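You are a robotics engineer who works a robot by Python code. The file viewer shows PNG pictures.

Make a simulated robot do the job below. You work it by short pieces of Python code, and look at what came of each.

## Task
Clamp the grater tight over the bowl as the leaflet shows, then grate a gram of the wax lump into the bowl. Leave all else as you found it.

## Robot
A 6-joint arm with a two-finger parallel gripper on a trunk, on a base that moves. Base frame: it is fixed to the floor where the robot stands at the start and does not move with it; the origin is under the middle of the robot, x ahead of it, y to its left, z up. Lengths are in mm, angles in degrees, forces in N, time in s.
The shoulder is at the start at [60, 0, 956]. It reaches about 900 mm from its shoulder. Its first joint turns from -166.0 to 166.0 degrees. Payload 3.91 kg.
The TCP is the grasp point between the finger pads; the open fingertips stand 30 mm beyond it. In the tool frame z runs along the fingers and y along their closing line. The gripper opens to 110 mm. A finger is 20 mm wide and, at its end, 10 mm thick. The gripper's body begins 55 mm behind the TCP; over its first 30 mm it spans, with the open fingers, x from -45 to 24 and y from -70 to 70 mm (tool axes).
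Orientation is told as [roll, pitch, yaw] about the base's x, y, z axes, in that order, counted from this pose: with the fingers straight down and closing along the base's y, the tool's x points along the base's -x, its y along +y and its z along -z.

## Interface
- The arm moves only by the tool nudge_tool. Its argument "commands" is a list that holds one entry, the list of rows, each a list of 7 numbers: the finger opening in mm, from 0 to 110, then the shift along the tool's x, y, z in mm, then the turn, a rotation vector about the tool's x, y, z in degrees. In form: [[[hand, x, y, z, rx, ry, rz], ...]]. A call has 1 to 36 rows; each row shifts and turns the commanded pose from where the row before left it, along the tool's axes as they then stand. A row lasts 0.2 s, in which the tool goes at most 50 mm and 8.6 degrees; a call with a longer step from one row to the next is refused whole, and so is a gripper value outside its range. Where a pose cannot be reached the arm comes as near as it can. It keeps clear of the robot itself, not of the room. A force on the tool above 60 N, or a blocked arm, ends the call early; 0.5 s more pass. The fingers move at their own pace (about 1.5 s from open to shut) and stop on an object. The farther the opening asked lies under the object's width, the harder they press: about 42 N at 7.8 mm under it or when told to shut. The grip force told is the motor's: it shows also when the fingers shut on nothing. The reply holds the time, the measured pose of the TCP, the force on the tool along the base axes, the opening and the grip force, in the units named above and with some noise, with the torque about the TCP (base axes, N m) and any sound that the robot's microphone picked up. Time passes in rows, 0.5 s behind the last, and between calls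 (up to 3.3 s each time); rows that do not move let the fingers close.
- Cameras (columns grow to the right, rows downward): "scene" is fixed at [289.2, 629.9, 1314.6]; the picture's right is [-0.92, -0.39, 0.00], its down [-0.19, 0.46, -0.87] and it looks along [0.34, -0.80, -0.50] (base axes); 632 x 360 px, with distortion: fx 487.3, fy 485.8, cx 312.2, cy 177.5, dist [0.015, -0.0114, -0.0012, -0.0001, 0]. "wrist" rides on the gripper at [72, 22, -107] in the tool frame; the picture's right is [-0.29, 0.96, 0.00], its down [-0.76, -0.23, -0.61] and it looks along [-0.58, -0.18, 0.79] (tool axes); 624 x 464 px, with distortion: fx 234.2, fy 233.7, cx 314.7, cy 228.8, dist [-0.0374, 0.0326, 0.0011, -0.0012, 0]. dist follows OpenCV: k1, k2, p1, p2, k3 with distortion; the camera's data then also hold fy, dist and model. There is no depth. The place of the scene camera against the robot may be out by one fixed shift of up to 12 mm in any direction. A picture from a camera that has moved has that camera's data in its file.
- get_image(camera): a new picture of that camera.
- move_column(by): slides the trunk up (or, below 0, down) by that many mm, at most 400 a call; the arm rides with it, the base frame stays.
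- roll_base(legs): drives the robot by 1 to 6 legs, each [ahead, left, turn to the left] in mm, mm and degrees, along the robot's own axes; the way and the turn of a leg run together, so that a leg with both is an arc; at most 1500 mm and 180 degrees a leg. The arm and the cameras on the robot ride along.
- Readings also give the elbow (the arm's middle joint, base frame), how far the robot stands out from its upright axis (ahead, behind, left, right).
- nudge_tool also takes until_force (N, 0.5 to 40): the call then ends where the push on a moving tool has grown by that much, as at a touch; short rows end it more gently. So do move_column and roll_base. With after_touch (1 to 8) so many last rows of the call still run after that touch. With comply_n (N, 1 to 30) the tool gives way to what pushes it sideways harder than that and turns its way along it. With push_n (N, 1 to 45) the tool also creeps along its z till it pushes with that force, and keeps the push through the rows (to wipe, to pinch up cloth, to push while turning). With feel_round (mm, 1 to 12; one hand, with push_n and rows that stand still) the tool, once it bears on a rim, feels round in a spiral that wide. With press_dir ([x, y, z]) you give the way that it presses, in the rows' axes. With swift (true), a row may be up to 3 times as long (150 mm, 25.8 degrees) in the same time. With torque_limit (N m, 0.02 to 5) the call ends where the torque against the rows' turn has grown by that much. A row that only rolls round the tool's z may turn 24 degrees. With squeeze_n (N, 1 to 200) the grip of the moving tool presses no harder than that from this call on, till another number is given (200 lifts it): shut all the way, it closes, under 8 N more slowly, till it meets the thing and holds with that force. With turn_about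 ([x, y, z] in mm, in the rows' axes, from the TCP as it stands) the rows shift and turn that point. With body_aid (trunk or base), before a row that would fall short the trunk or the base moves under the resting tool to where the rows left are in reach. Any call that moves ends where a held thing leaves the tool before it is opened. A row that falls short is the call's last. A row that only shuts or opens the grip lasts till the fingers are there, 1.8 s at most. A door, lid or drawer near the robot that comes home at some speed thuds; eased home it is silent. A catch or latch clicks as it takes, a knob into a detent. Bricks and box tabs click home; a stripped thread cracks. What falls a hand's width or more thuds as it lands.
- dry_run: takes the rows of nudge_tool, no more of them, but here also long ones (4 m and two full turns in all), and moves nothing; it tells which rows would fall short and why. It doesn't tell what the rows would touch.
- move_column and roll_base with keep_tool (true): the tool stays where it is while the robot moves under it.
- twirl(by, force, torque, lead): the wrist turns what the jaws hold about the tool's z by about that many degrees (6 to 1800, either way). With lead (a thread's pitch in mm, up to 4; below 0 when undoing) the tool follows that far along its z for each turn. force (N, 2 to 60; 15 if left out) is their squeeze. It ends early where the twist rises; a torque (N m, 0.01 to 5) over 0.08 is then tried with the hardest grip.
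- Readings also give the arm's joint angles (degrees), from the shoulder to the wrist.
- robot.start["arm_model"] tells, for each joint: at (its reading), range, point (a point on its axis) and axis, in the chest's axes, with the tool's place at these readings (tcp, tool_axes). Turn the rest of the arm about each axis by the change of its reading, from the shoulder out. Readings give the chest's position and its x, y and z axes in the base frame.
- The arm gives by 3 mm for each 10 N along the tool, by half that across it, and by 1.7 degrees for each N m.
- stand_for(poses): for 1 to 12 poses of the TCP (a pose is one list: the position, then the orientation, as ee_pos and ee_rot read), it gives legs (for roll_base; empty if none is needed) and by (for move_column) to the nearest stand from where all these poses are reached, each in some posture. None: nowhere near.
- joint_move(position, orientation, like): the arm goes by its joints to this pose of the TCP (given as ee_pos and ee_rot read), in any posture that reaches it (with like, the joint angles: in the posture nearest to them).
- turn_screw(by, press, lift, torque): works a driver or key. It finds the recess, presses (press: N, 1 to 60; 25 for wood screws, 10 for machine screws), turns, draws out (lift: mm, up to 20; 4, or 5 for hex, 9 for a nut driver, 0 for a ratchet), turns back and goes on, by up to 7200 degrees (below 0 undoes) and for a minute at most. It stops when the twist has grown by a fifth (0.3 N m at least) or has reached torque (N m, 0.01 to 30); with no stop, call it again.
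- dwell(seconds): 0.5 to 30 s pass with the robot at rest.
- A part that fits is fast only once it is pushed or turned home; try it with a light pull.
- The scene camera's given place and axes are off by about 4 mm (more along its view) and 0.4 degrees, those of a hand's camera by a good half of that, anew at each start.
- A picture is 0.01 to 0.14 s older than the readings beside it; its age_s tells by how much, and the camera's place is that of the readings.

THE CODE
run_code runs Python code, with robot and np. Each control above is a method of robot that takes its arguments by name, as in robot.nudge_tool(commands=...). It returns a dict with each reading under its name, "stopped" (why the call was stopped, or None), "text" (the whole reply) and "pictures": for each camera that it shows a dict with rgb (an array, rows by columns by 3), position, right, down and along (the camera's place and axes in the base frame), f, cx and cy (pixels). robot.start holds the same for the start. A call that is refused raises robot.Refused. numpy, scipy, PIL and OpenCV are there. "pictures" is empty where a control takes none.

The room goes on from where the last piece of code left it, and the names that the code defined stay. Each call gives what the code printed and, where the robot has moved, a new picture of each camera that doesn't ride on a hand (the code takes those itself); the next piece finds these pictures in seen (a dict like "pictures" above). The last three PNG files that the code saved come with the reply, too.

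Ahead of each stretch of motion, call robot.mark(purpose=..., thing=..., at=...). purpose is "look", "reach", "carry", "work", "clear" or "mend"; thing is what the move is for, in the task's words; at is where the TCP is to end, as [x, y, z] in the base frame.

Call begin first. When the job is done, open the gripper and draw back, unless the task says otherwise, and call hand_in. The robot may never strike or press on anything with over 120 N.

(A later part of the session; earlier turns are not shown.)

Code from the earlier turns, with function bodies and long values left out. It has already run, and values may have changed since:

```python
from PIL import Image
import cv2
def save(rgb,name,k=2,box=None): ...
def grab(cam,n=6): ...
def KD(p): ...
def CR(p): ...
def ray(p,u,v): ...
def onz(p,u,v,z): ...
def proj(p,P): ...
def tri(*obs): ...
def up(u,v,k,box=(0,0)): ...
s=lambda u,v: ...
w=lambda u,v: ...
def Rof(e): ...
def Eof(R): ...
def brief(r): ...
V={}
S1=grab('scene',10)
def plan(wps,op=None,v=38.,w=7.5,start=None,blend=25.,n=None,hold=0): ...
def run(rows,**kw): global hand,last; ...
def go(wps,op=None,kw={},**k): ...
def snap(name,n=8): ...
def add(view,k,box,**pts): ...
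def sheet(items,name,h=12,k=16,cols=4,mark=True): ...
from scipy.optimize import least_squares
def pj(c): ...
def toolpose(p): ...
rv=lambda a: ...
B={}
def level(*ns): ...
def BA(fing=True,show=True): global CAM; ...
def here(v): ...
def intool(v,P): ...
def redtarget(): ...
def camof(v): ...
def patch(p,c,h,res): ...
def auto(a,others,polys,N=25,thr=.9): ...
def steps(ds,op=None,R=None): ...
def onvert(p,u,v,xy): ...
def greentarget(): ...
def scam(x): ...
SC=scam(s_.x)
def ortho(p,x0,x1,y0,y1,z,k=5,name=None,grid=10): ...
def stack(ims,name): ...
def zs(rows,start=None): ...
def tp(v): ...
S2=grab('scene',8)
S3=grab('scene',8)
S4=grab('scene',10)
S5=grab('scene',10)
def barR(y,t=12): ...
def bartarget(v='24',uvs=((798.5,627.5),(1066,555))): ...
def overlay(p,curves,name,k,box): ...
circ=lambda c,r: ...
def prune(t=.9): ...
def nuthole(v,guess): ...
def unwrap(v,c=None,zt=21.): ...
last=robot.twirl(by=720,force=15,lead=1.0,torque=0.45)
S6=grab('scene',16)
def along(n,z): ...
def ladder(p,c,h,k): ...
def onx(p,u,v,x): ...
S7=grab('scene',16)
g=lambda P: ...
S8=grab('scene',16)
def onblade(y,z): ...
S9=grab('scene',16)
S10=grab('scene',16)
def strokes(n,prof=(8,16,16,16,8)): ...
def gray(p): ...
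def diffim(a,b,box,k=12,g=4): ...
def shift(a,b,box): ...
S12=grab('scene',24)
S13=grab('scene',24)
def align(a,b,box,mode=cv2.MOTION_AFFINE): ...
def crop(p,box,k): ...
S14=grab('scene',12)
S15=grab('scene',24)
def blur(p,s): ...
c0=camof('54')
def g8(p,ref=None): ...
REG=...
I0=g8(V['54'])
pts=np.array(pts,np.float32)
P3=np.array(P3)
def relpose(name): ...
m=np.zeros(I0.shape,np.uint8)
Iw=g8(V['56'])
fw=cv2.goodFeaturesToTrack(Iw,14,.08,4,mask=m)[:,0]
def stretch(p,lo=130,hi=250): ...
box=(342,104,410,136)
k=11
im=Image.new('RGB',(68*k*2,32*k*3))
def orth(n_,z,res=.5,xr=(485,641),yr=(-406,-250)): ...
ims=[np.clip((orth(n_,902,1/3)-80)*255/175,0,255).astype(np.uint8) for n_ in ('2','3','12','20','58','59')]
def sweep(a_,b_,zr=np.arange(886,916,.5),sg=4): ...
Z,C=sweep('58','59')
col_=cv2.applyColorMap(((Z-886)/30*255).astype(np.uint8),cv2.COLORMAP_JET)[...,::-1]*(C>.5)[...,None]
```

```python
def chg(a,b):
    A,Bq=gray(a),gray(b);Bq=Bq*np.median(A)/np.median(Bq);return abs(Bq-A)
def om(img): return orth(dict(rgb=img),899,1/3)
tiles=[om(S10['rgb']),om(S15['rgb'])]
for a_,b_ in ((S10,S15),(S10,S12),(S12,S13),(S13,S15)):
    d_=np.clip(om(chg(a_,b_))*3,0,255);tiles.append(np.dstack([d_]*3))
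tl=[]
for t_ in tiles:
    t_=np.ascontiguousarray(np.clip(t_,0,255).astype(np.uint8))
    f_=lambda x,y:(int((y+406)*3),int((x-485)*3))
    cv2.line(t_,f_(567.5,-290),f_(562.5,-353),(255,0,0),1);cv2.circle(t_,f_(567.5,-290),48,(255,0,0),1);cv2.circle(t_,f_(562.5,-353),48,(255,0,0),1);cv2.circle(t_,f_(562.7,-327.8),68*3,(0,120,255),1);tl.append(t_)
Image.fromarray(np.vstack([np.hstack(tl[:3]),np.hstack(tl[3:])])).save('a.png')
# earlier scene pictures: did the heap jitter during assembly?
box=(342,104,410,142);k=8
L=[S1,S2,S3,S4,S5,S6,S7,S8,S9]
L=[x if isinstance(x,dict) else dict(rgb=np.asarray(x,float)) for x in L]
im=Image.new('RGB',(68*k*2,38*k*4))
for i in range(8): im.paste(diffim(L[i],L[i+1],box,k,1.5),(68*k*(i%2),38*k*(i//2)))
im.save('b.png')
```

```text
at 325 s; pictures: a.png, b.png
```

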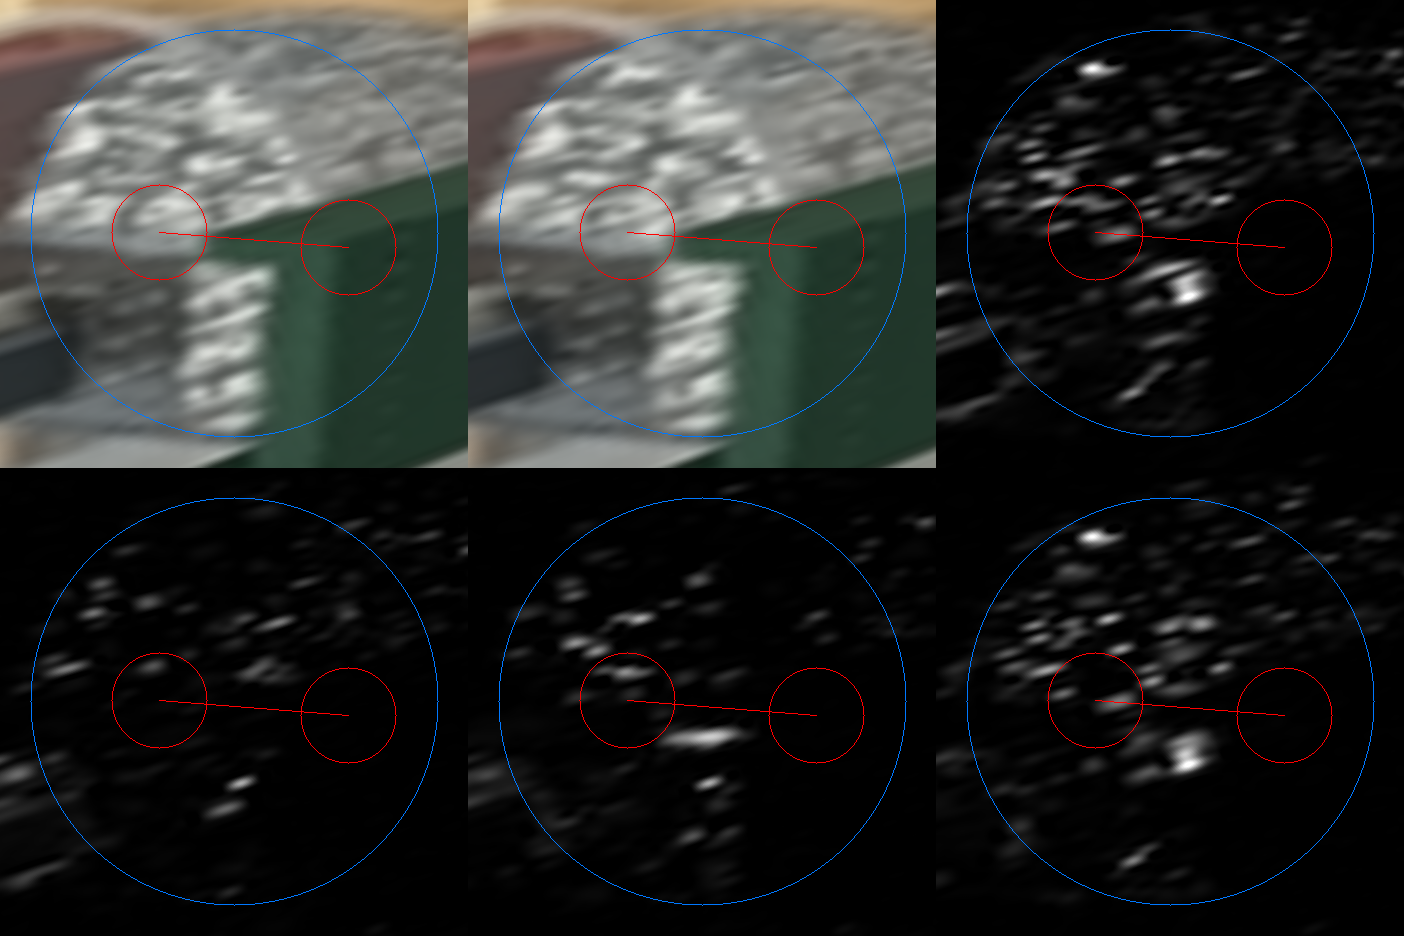

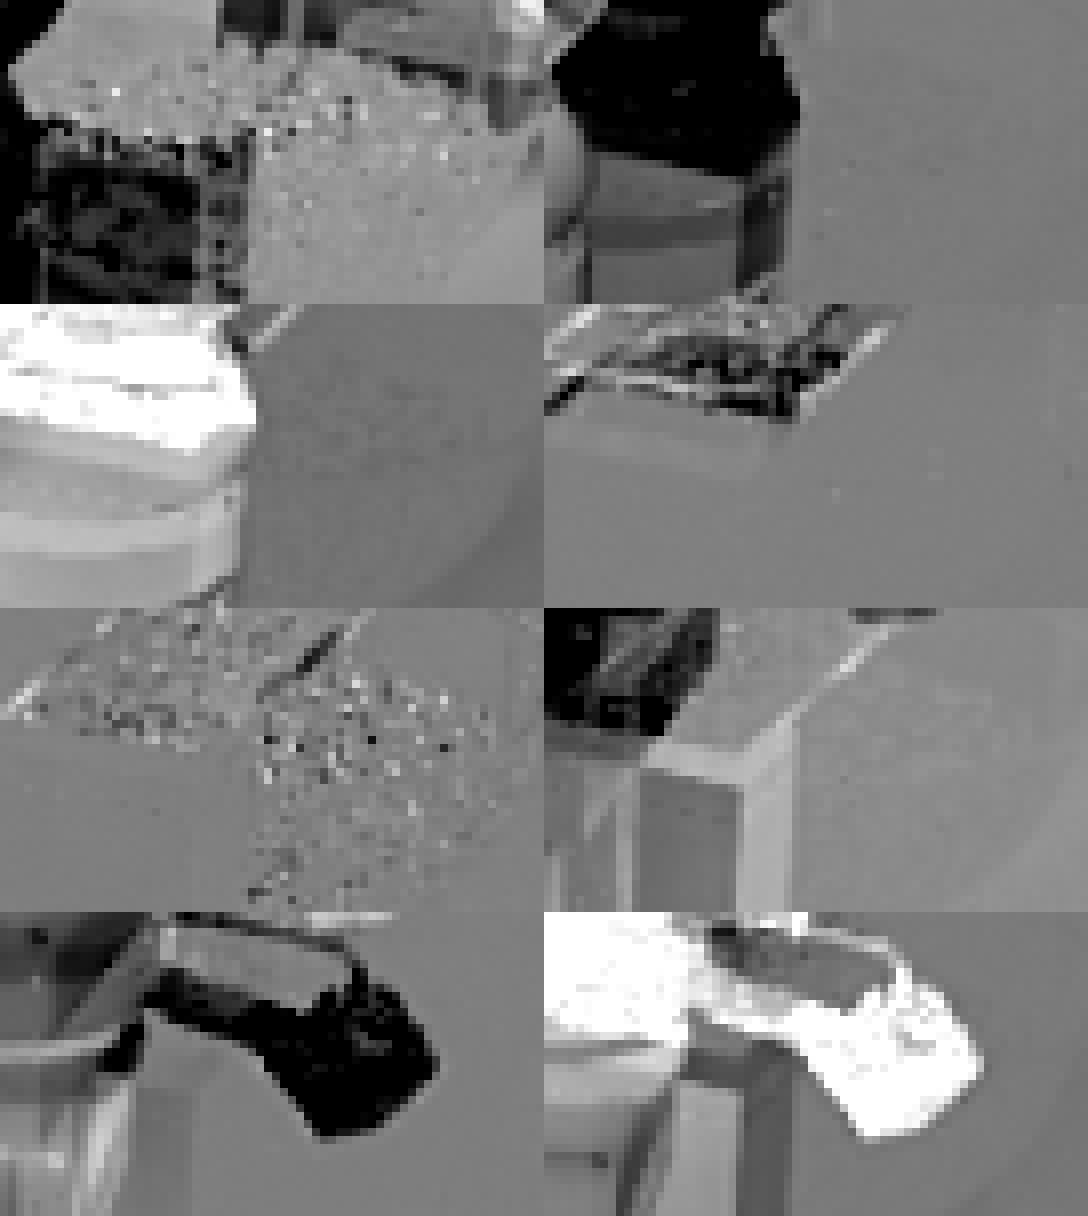

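```python
Rl=Rof([0,0,-4.8]);ax=Rl[:,1]
RA=rv(ax*-35)@Rl;EA=Eof(RA);print(EA,RA[:,2])
t_=B['tool']
def fake(P,R):
    Rc=R@CR(t_);return dict(V['59'],position=np.array(P)+R@t_['position'],right=Rc[:,0],down=Rc[:,1],along=Rc[:,2])
PA=[543,-305,992];PB=[538.5,-360,992]
for P_ in (PA,PB):
    c_=fake(P_,RA);print(c_['position'].round(0),proj(c_,[[565,-290,900],[562,-355,900],[585,-320,900],[538,-320,942]]).round(0).tolist())
    print('wax low corner',(np.array(P_)+RA@np.array([17,0,35])).round(1))
rows=plan([([567,-291,986],None),(PA,EA)]);print(len(rows));print(robot.dry_run(commands=[rows])['text'])
P_=np.array(last['ee_pos']);R_=Rof(last['ee_rot'])
for r_ in rows:
    P_=P_+R_@np.array(r_[1:4]);R_=R_@rv(r_[4:]);print(P_.round(1),(P_+R_@np.array([17,0,34])).round(1))
```

```text
[  0.  -35.   -4.8] [ 0.57 -0.05 -0.82]
[ 430. -271. 1038.] [[317.0, 108.0], [240.0, 136.0], [291.0, 138.0], [269.0, 147.0]]
wax low corner [ 549.1 -305.5  953.6]
[ 425. -326. 1038.] [[393.0, 83.0], [305.0, 114.0], [355.0, 118.0], [359.0, 119.0]]
wax low corner [ 544.6 -360.5  953.6]
7
every row is in reach
[ 566.6 -291.2  983.9] [ 550.1 -289.9  949.7]
[ 563.3 -293.2  986.9] [ 549.6 -292.1  951.5]
[ 558.2 -296.1  988.2] [ 549.2 -295.4  951.3]
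[ 553.1 -299.1  989.5] [ 548.9 -298.8  951.7]
[ 548.1 -302.   990.7] [ 548.7 -302.1  952.7]
[ 544.7 -304.   991.6] [ 548.6 -304.3  953.8]
[ 543. -305.  992.] [ 548.6 -305.5  954.4]
at 325 s; pictures: scene
```

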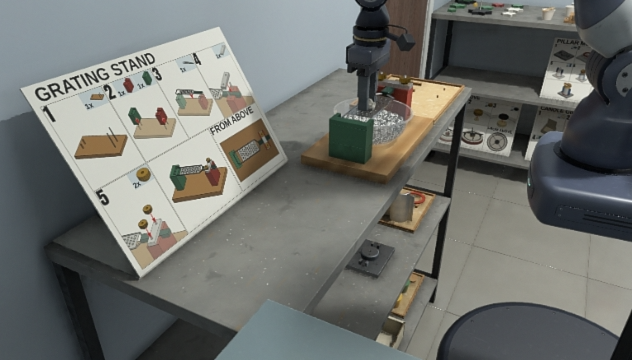

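```python
robot.mark(purpose="look",thing="grated wax in the bowl",at=PB)
go([([567,-291,987],None),(PA,EA)],start=([567.6,-289.8,973.6],[0,0,-4.8]))
snap('60',14);S16=grab('scene',12)
go([(PB,EA)])
snap('61',14);S17=grab('scene',12)
save(V['60']['rgb'],'a.png',2)
im=Image.new('RGB',(220*6,125*6*2))
im.paste(crop(stretch(V['60'],60),(165,50,385,175),6),(0,0));im.paste(crop(stretch(V['61'],60),(230,35,450,160),6),(0,750));im.save('b.png')
```

```text
t 327.2 pos [542.5, -302.7, 990.5] rot [0.3, -34.8, -5.0] F [0.5, 0.0, -0.2] M [0.06, 0.02, 0.0] open 30.2 g 41.8 stop None J [-12.9, 19.5, 0.0, 113.2, -36.2, 17.0, 50.0]
   > joints allow a turn about the tool's z of: [120.0, -220.0]
t 328.5 pos [539.0, -360.2, 992.1] rot [-0.2, -35.0, -4.8] F [-0.6, 0.4, -0.2] M [-0.04, 0.02, 0.0] open 30.2 g 42.4 stop None J [-2.8, 17.7, 0.0, 115.3, -20.8, 13.0, 26.7]
   > joints allow a turn about the tool's z of: [150.0, -200.0]
at 328 s; pictures: scene, a.png, b.png
```

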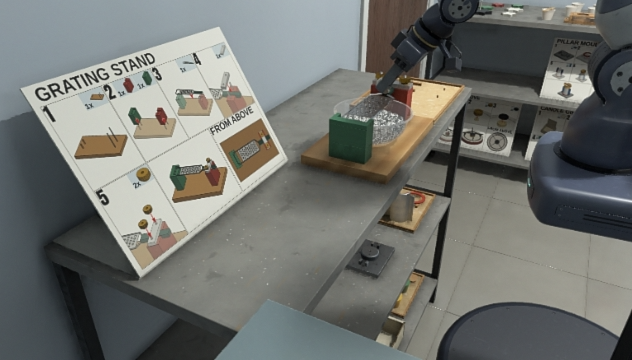

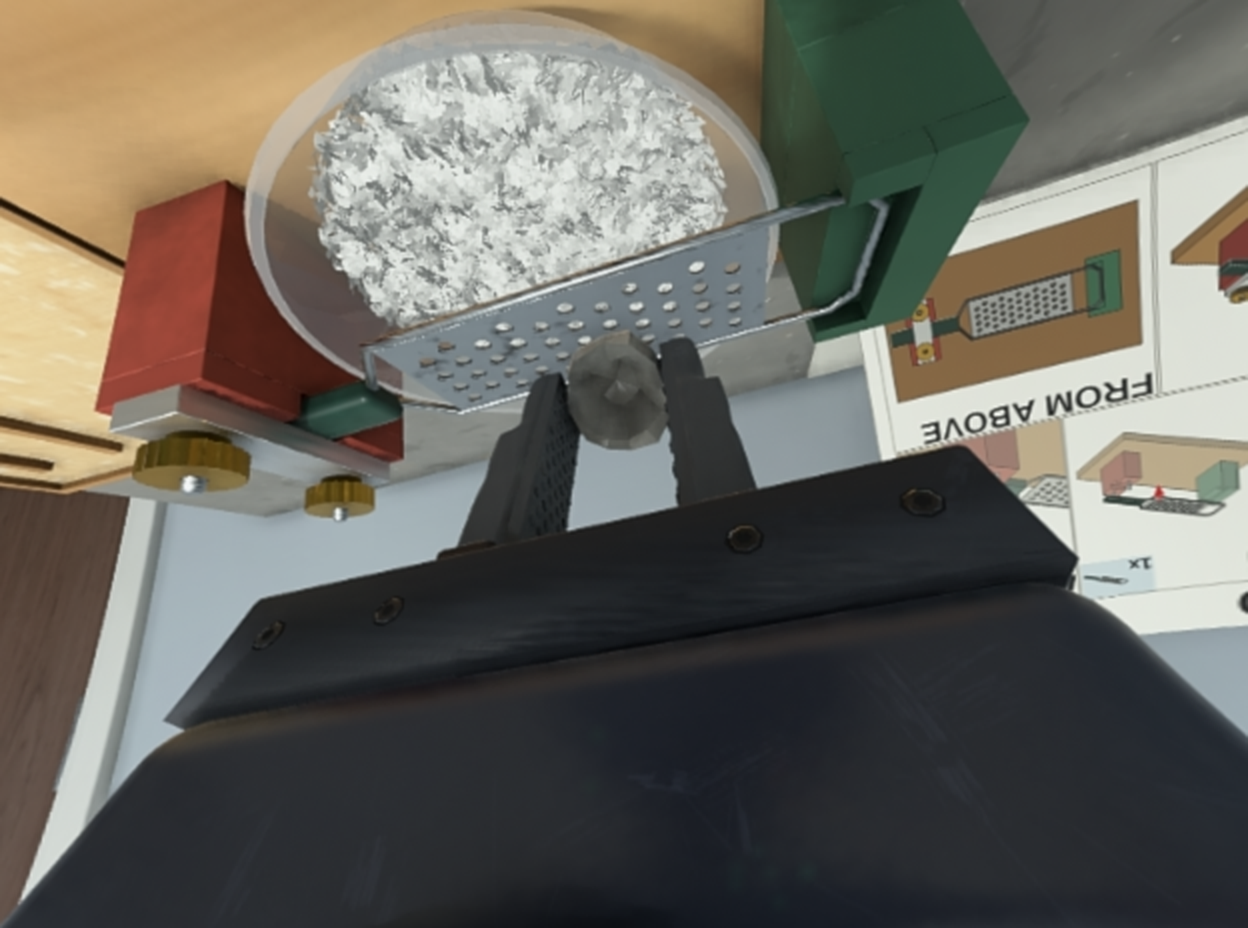

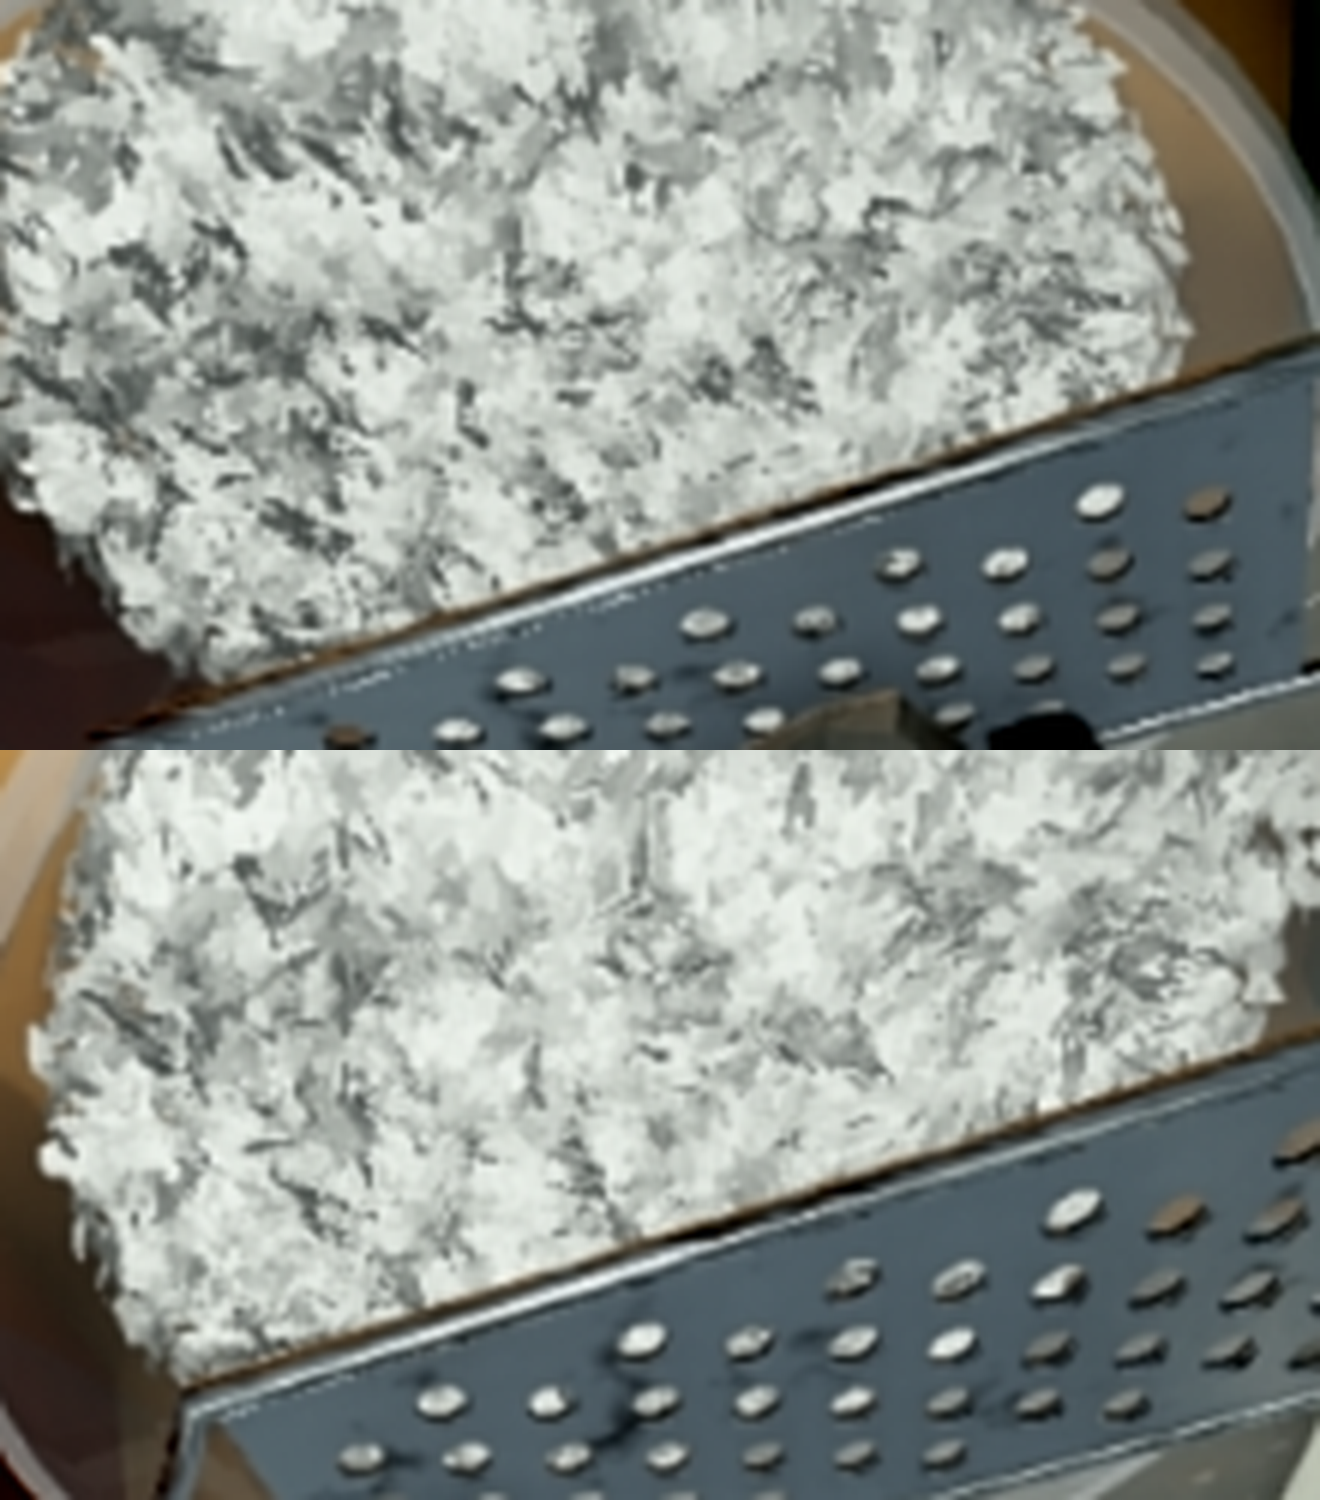

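```python
XS=np.arange(485,641,.5);YS=np.arange(-406,-250,.5);XX,YY=np.meshgrid(XS,YS,indexing='ij')
RR=np.hypot(XX-562.7,YY+327.8)
def refine(a_,b_,mask,z0=898):
    for it_ in range(3):
        A=np.clip(orth(a_,z0).mean(2),0,255);Bq=np.clip(orth(b_,z0).mean(2),0,255)
        nm=lambda I:np.clip(128+(I-cv2.GaussianBlur(I,(0,0),12))*2.5,0,255).astype(np.uint8)
        A,Bq=nm(A),nm(Bq);f0=cv2.goodFeaturesToTrack(A,400,.03,6,mask=mask.astype(np.uint8))[:,0]
        q,st_,e=cv2.calcOpticalFlowPyrLK(A,Bq,f0,None,winSize=(21,21),maxLevel=2);q2,_,_=cv2.calcOpticalFlowPyrLK(Bq,A,q,None,winSize=(21,21),maxLevel=2)
        ok=np.linalg.norm(q2-f0,axis=1)<.5;f0,q=f0[ok],q[ok]
        W3=lambda f:np.c_[485+f[:,1]*.5,-406+f[:,0]*.5,np.full(len(f),z0)]
        ca,cb=camof(a_),camof(b_);da=W3(f0)-ca['position'];db=W3(q)-cb['position']
        def res(x):
            d2=db@rv(x[3:]).T;n_=np.cross(da,d2);n_/=np.linalg.norm(n_,axis=1)[:,None]
            return np.r_[n_@(cb['position']+x[:3]-ca['position'])/.2,x[:3]/.7,x[3:]/.2]
        s_=least_squares(res,np.zeros(6),loss='cauchy');x=s_.x;Rc=rv(x[3:])@CR(cb)
        B[b_]=dict(cb,position=cb['position']+x[:3],right=Rc[:,0],down=Rc[:,1],along=Rc[:,2])
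        print(a_,b_,len(f0),x.round(2),(np.median(abs(s_.fun[:-6]))*.2).round(3))
mA=(RR<60)&(XX<580)
refine('60','61',mA);refine('58','59',(RR<64)&(XX<538));refine('3','2',(RR<55)&(YY<-292)&(XX<595))
def relief(a_,b_,mask,sg):
    Z,C=sweep(a_,b_,np.arange(884,914,.25),sg);ok=mask&(C>.55)
    fit=ok&(abs(XX-565)>22);A_=np.c_[np.ones(fit.sum()),XX[fit]-562,YY[fit]+328];co=np.linalg.lstsq(A_,Z[fit],rcond=None)[0];print(a_,b_,'plane',co.round(3),'median',np.median(Z[fit]))
    return Z-np.median(Z[fit])-co[2]*(YY+328),ok
Z1,o1=relief('60','61',(RR<66)&(XX<586),3.5);Z0,o0=relief('3','2',RR<66,5);Z2,o2=relief('58','59',(RR<66)&(XX<540),3.5)
cm=lambda Z,o:cv2.applyColorMap(np.clip((Z+7)/14*255,0,255).astype(np.uint8),cv2.COLORMAP_JET)[...,::-1]*o[...,None]
st_=lambda I:np.clip((I-80)*255/175,0,255)
save(np.vstack([np.hstack([cm(Z0,o0),cm(Z1,o1),cm(Z2,o2)]),np.hstack([st_(orth('3',898)),st_(orth('61',898)),st_(orth('2',898))])]),'a.png',1.65)
for x0 in range(500,600,10):
    m_=(XX>=x0)&(XX<x0+10)&(YY>-365)&(YY<-285);print(x0,[round(float(np.mean(np.clip(Z[m_&o],-6,8))),2) if (m_&o).sum()>100 else None for Z,o in ((Z0,o0),(Z1,o1),(Z2,o2))])
```

```text
60 61 210 [ 3.87 55.85 -1.18 -0.    0.    0.  ] 0.002
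60 61 10 [ 0.05  0.63 -0.03 -0.   -0.   -0.  ] 0.006
60 61 11 [ 0.01  0.02 -0.01 -0.   -0.   -0.  ] 0.0
58 59 133 [ 0.25 -0.46 -0.96 -0.05 -0.04 -0.15] 0.094
58 59 132 [ 0.   -0.41 -0.18 -0.09  0.01 -0.02] 0.102
58 59 134 [-0.   -0.4  -0.12 -0.09  0.01 -0.01] 0.1
3 2 101 [ 0.26 -0.01 -0.12 -0.05  0.03 -0.09] 0.33
3 2 100 [ 0.29 -0.01 -0.08 -0.05 -0.01 -0.04] 0.327
3 2 101 [ 0.33  0.03 -0.11 -0.04  0.   -0.04] 0.342
60 61 plane [895.47  -0.15  -0.02] median 901.75
3 2 plane [901.85   0.04   0.01] median 901.25
58 59 plane [903.58   0.04   0.  ] median 902.0
500 [-0.76, -0.64, 0.29]
510 [-0.08, 2.08, -0.41]
520 [-0.33, -1.87, 0.35]
530 [-1.15, -1.25, 0.74]
540 [0.31, -4.61, None]
550 [0.56, -0.97, None]
560 [0.56, 2.71, None]
570 [0.16, -1.43, None]
580 [0.18, -1.77, None]
590 [-0.65, None, None]
at 328 s; pictures: a.png
```

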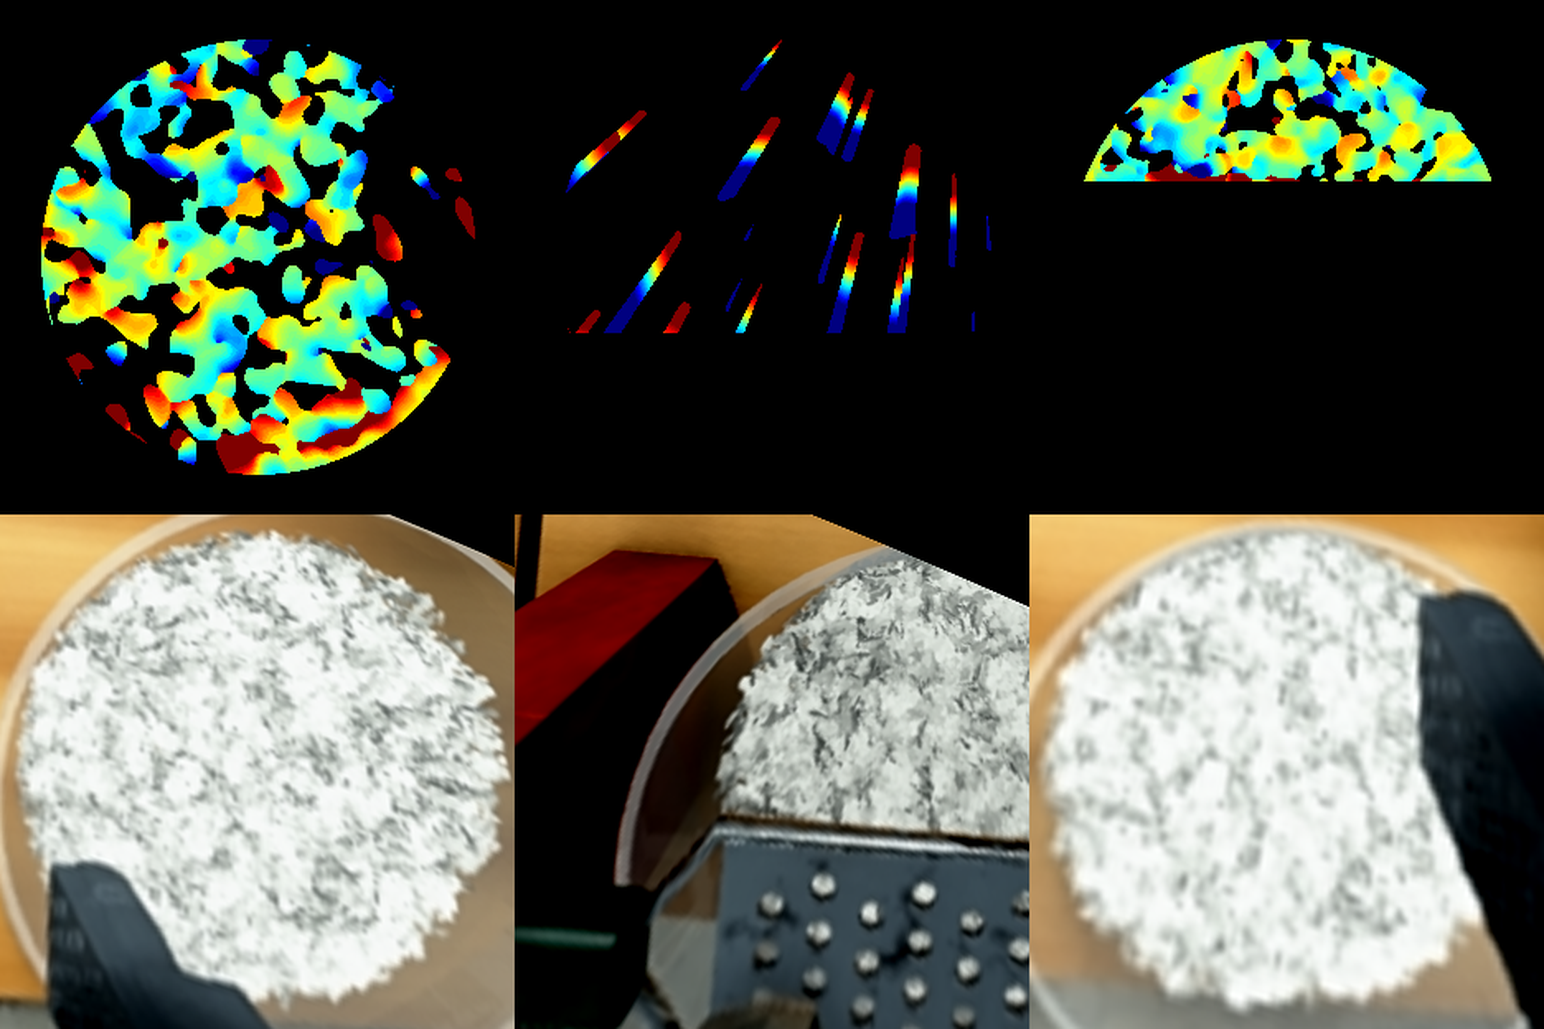

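```python
del B['61'],B['59']
def refine(a_,b_,mask,z0=900,its=2):
    for it_ in range(its):
        A=np.clip(orth(a_,z0).mean(2),0,255);Bq=np.clip(orth(b_,z0).mean(2),0,255)
        nm=lambda I:np.clip(128+(I-cv2.GaussianBlur(I,(0,0),12))*2.5,0,255).astype(np.uint8)
        A,Bq=nm(A),nm(Bq);f0=cv2.goodFeaturesToTrack(A,400,.03,6,mask=mask.astype(np.uint8))[:,0]
        q,st_,e=cv2.calcOpticalFlowPyrLK(A,Bq,f0,None,winSize=(21,21),maxLevel=2);q2,_,_=cv2.calcOpticalFlowPyrLK(Bq,A,q,None,winSize=(21,21),maxLevel=2)
        ok=np.linalg.norm(q2-f0,axis=1)<.5;f0,q=f0[ok],q[ok]
        W3=lambda f:np.c_[485+f[:,1]*.5,-406+f[:,0]*.5,np.full(len(f),z0)]
        ca,cb=camof(a_),camof(b_);da=W3(f0)-ca['position'];db=W3(q)-cb['position']
        def res(x):
            d2=db@rv(x[3:]).T;n_=np.cross(da,d2);n_/=np.linalg.norm(n_,axis=1)[:,None]
            e=n_@(cb['position']+x[:3]-ca['position'])/.4;e=np.sign(e)*np.sqrt(np.log1p(e*e))
            return np.r_[e,x[:3]/.4,x[3:]/.15]
        s_=least_squares(res,np.zeros(6));x=s_.x;Rc=rv(x[3:])@CR(cb)
        B[b_]=dict(cb,position=cb['position']+x[:3],right=Rc[:,0],down=Rc[:,1],along=Rc[:,2])
        print(a_,b_,len(f0),x.round(2),(np.median(abs(s_.fun[:-6]))*.4).round(3))
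refine('60','61',mA,its=1);refine('58','59',(RR<64)&(XX<538),its=1)
Z1,o1=relief('60','61',(RR<66)&(XX<584),3.5);Z2,o2=relief('58','59',(RR<66)&(XX<540),3.5)
save(np.vstack([np.hstack([cm(Z0,o0),cm(Z1,o1),cm(Z2,o2)]),np.hstack([st_(orth('3',901)),st_(orth('61',901)),st_(orth('2',901))])]),'a.png',1.65)
for x0 in range(500,600,10):
    m_=(XX>=x0)&(XX<x0+10)&(YY>-365)&(YY<-285);print(x0,[round(float(np.mean(np.clip(Z[m_&o],-6,8))),2) if (m_&o).sum()>100 else None for Z,o in ((Z0,o0),(Z1,o1),(Z2,o2))])
save(np.vstack([cm(Z1,o1)[:210],st_(orth('60',901))[:210]]),'b.png',3.5)
```

```text
60 61 213 [-0.26  0.13  0.12  0.01 -0.07  0.08] 0.136
58 59 130 [ 0.16 -0.06 -0.27  0.04 -0.04 -0.13] 0.098
60 61 plane [898.91  -0.02   0.02] median 900.0
58 59 plane [899.46   0.06  -0.02] median 896.75
500 [-0.76, -0.27, 0.29]
510 [-0.08, 0.7, -0.46]
520 [-0.33, -0.02, 0.41]
530 [-1.15, -0.37, 0.55]
540 [0.31, -0.43, None]
550 [0.56, 1.26, None]
560 [0.56, 6.46, None]
570 [0.16, 2.89, None]
580 [0.18, -2.48, None]
590 [-0.65, None, None]
at 328 s; pictures: a.png, b.png
```

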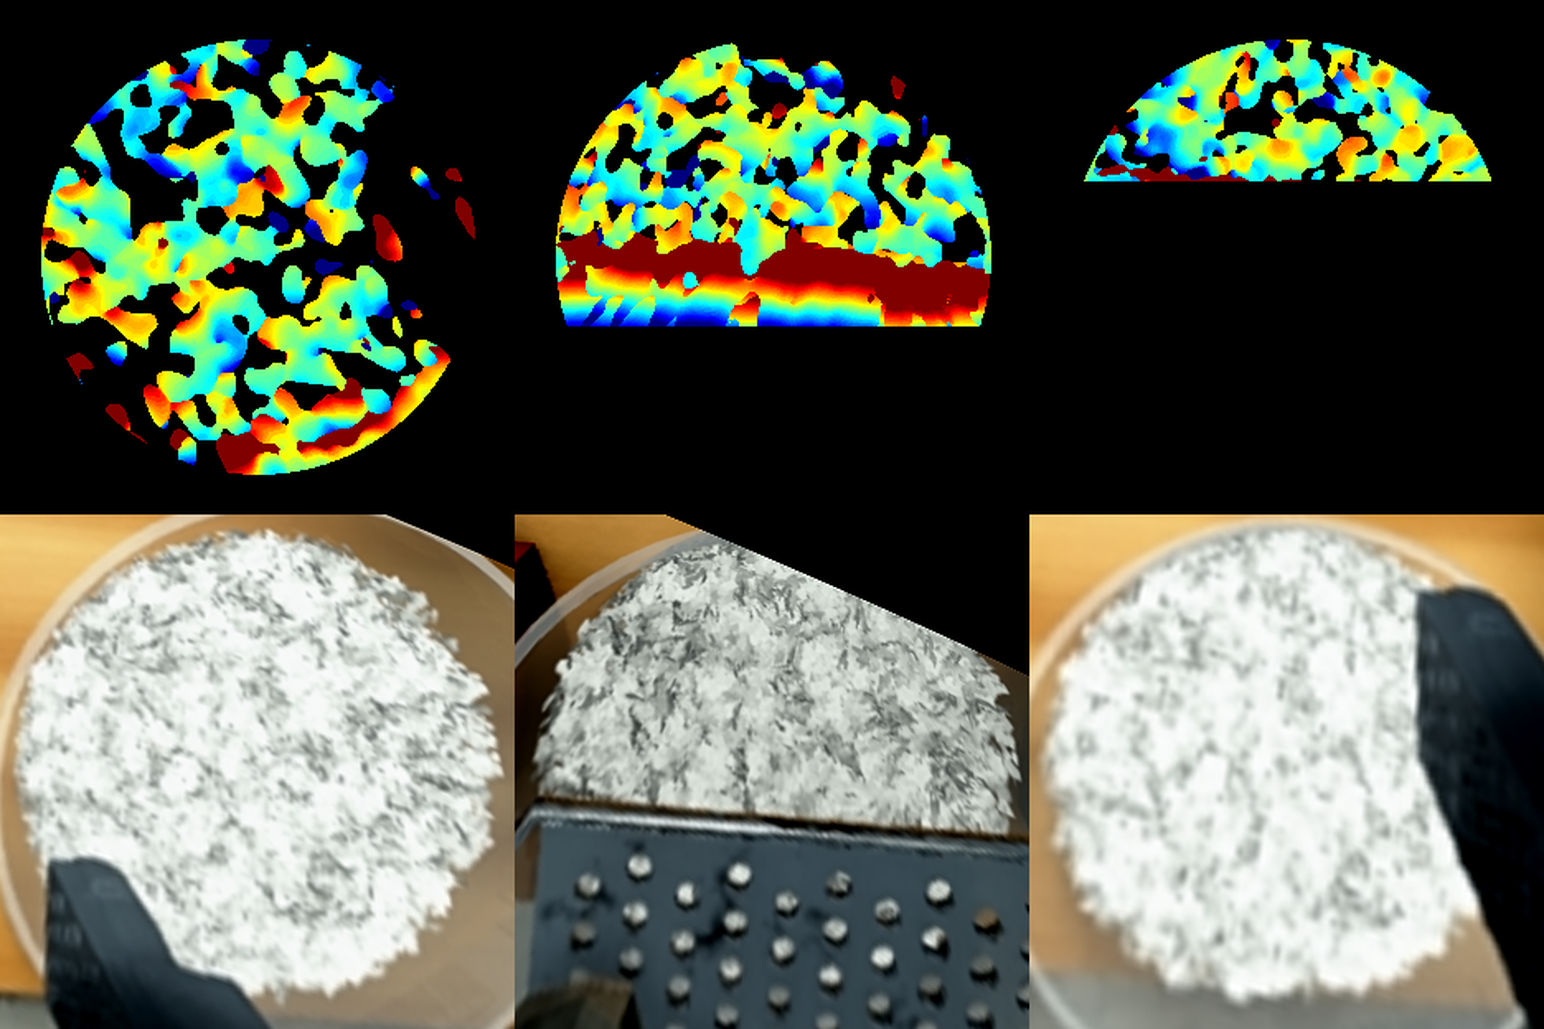

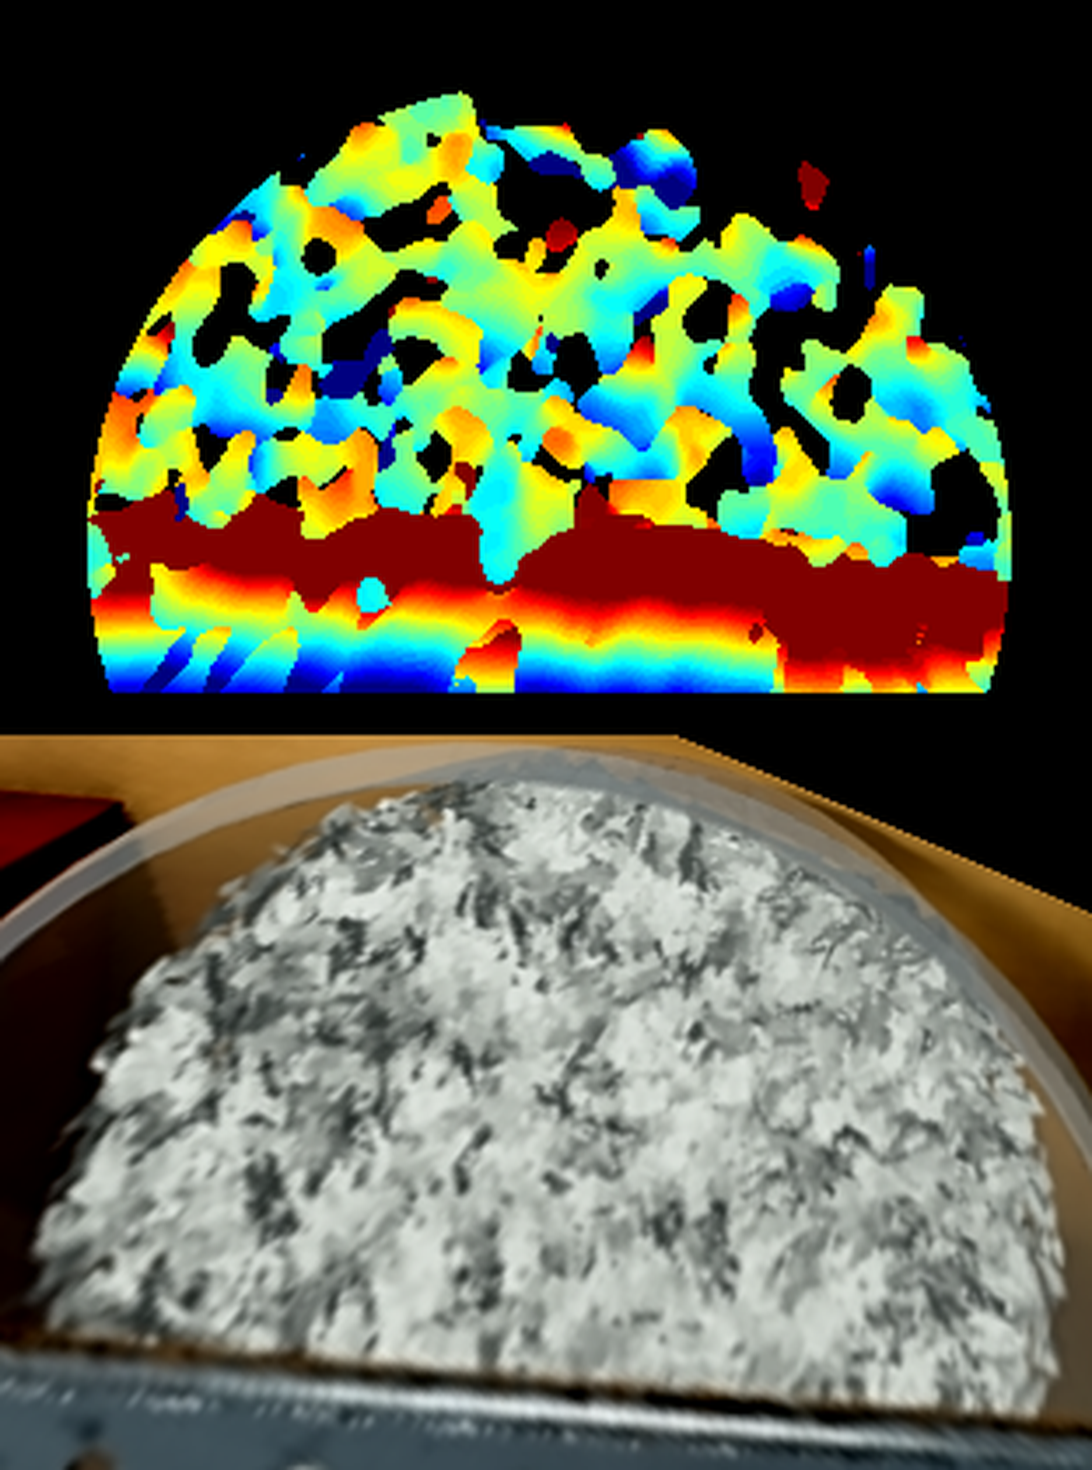

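```python
def mk(name,poly):
    m=np.zeros((464,624),np.uint8);cv2.fillPoly(m,[np.array(poly,np.int32)],1);V[name+'m']=dict(V[name],rgb=m.astype(np.float32));B[name+'m']=camof(name)
mk('60',[(150,0),(400,0),(400,102),(363,113),(197,163),(150,177)])
mk('61',[(220,0),(480,0),(480,70),(440,83),(261,138),(220,151)])
def sweepm(a_,b_,zr=np.arange(888,914,.25),sg=3.5):
    sc_=[]
    for z in zr:
        A=orth(a_,z).mean(2);Bq=orth(b_,z).mean(2);M=((orth(a_+'m',z)>.9)&(orth(b_+'m',z)>.9)).astype(np.float32);Wt=cv2.GaussianBlur(M,(0,0),sg)+1e-6
        G_=lambda I:cv2.GaussianBlur(I*M,(0,0),sg)/Wt
        ma,mb=G_(A),G_(Bq);sc_.append((G_(A*Bq)-ma*mb)/np.sqrt(np.maximum(G_(A*A)-ma**2+4,1)*np.maximum(G_(Bq*Bq)-mb**2+4,1))*(Wt>.6))
    sc_=np.array(sc_);return zr[sc_.argmax(0)],sc_.max(0)
Z1,C1=sweepm('60','61');o1=(C1>.55)&(RR<67);zm=np.median(Z1[o1&(XX<545)]);Z1=Z1-zm-.02*(YY+328);print(zm)
for x0 in range(500,580,5):
    m_=(XX-.084*(YY+328)>=x0)&(XX-.084*(YY+328)<x0+5)&(YY>-365)&(YY<-285);m2=(XX-.084*(YY+328)>=x0)&(XX-.084*(YY+328)<x0+5)&~m_
    print(x0,[round(float(np.mean(np.clip(Z[m&o],-6,9))),2) if (m&o).sum()>60 else None for Z,o,m in ((Z0,o0,m_),(Z1,o1,m_),(Z1,o1,m2))])
save(np.vstack([cm(Z1,o1)[:210],cm(Z0,o0)[:210]]),'b.png',3.5)
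```

```text
900.0
500 [-0.89, 0.54, None]
505 [-0.89, 0.43, None]
510 [0.28, 0.45, None]
515 [-0.06, 0.85, -1.12]
520 [-0.73, 0.16, 0.25]
525 [-0.39, -0.11, 1.52]
530 [-0.32, 0.15, 0.36]
535 [-1.62, -0.67, -0.77]
540 [-0.12, -0.93, -0.51]
545 [1.24, -0.34, -0.25]
550 [0.3, 0.68, -0.01]
555 [0.62, 1.71, 0.23]
560 [-0.04, 2.7, -0.04]
565 [0.77, 2.53, 0.09]
570 [-0.02, 0.34, 0.68]
575 [0.16, -2.78, -2.18]
at 328 s; pictures: b.png
```

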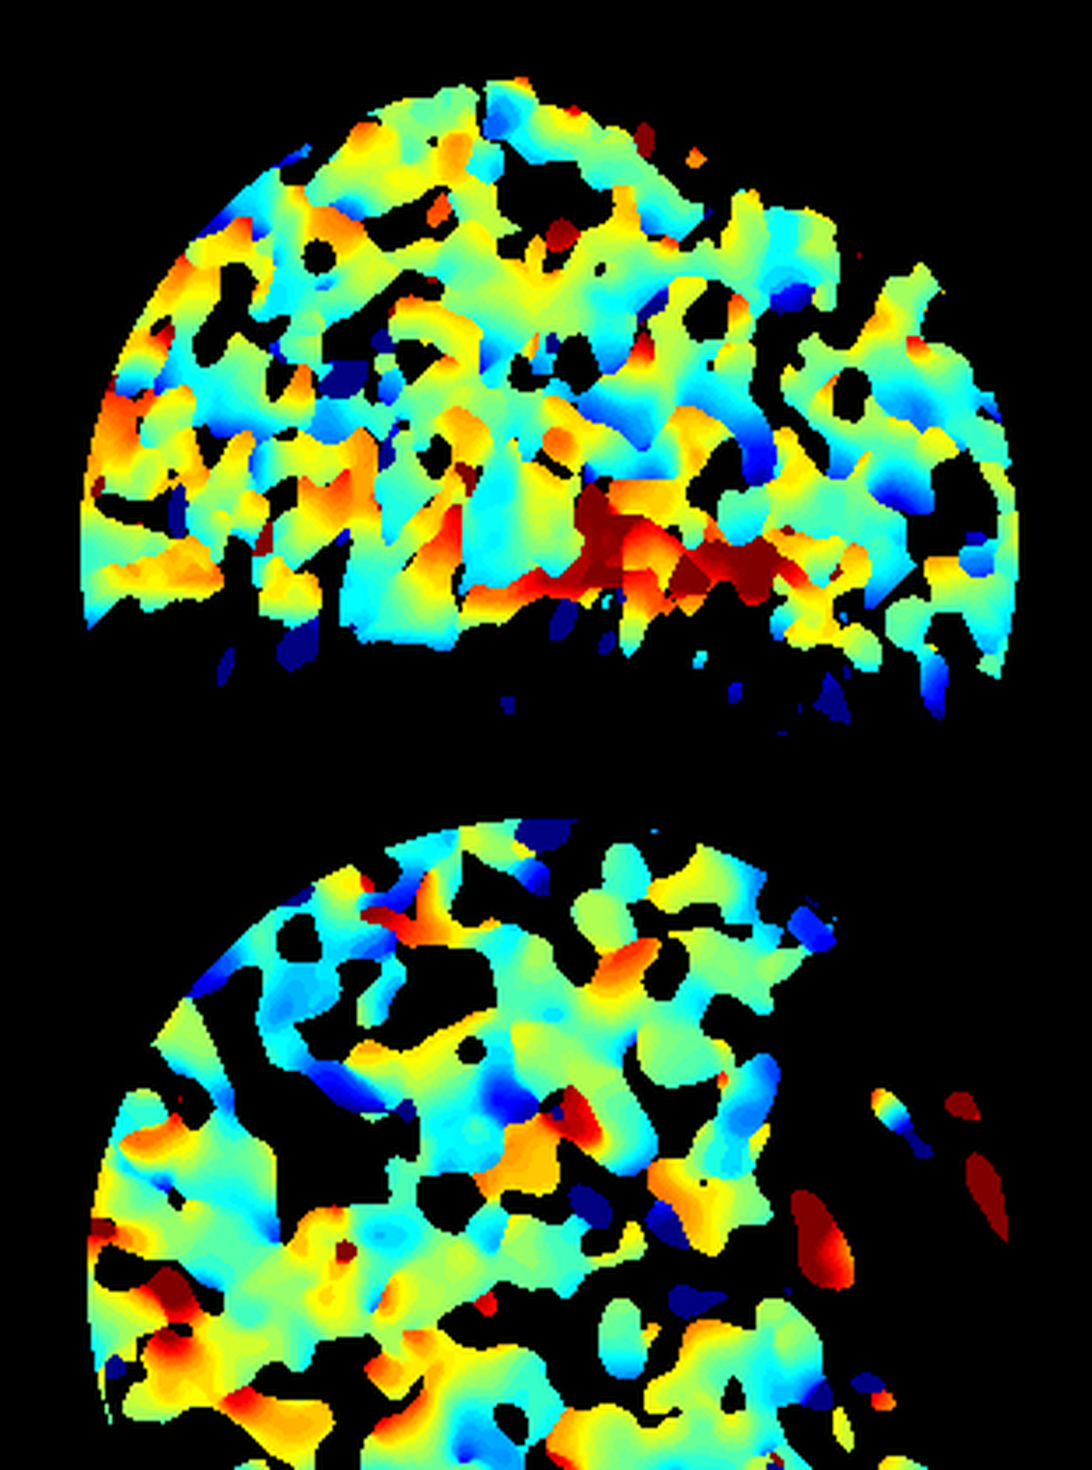

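```python
Z3,C3=sweepm('60','61',np.arange(890,920,.25),2.6);o3=(C3>.55)&(RR<67);Z3=Z3-zm-.02*(YY+328)
cm2=lambda Z,o:cv2.applyColorMap(np.clip((Z+5)/20*255,0,255).astype(np.uint8),cv2.COLORMAP_TURBO)[...,::-1]*o[...,None]
sl=np.s_[100:190,70:270]
st2=lambda I:np.clip((I-120)*255/120,0,255)
bar=cm2(np.tile(np.linspace(-5,15,200),(5,1)),np.ones((5,200),bool))
save(np.vstack([bar,cm2(Z3,o3)[sl],st2(orth('60',907))[sl],st2(orth('61',907))[sl]]),'b.png',5.5)
for x0 in range(548,574,3):
    print(x0,' '.join('%4.0f'%np.median(Z3[m]) if (m:=(XX>=x0)&(XX<x0+3)&(YY>=y0)&(YY<y0+3)&o3).sum()>6 else '   .' for y0 in range(-370,-280,3)))
```

```text
548   -2    1    2    1    2    3   -7   -0   -1    3    2   -1    1   -2    4    2    1   -1   -5   -2    2    3   -2   -4   -5    1    2   -2   -2    0
551   -2   -0    2    1    5    3   -1   -0   -2    3    9   -1   -1    2   19   -4   -3   -1   -3   -2   -1    3    .   -5   -5    2    2    0    0   -1
554    2    .    4    4    4    3   -1   -1   -0    1    1   -2   -1    1    2    2    8    4    3    2    2   19   -1   -1    0    1    1   -1   -0   -3
557    2    0    2    3    3    2   -1   -1    2    5    0   -2   -0    1    1    7    7    1    7    3    1    2   -1   -1   -1    0   -1   -1   -1   -1
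560    8   -0    1    2   -6    1   -2    1    2    5   -1   -2   -1    1   -0    1    7    7    5    4    0    1    3   -2    3   10    2   -1   -1   -1
563   -1   -0   -0    .   -1   -1   -1    0    4    4   -2   -1   -1    2   -0    4    8    7    3    3    9    6    7    7    8    6    1    1    3   -1
566   -1    2    2    .   -2   -1   -1    1    2    2   -2   -2   -1    6    6    6    8    8    5    2    8    8    6    7    7    6    4    9    6    2
569    2    2    1    2   -1   -2   -0    0    1    1    3    3    4    5   -0    2    1   -7    3    4    4    4   -3    7    7    .    2    2   -1   -4
572   -0   -0   -1   -6   -2   -2   -1   -1   -0   -1    1    2    2    .  -10   -1   -3    1    1    4    2    2    .    .   -2   -1    1    1   -4   -5
at 328 s; pictures: b.png
```

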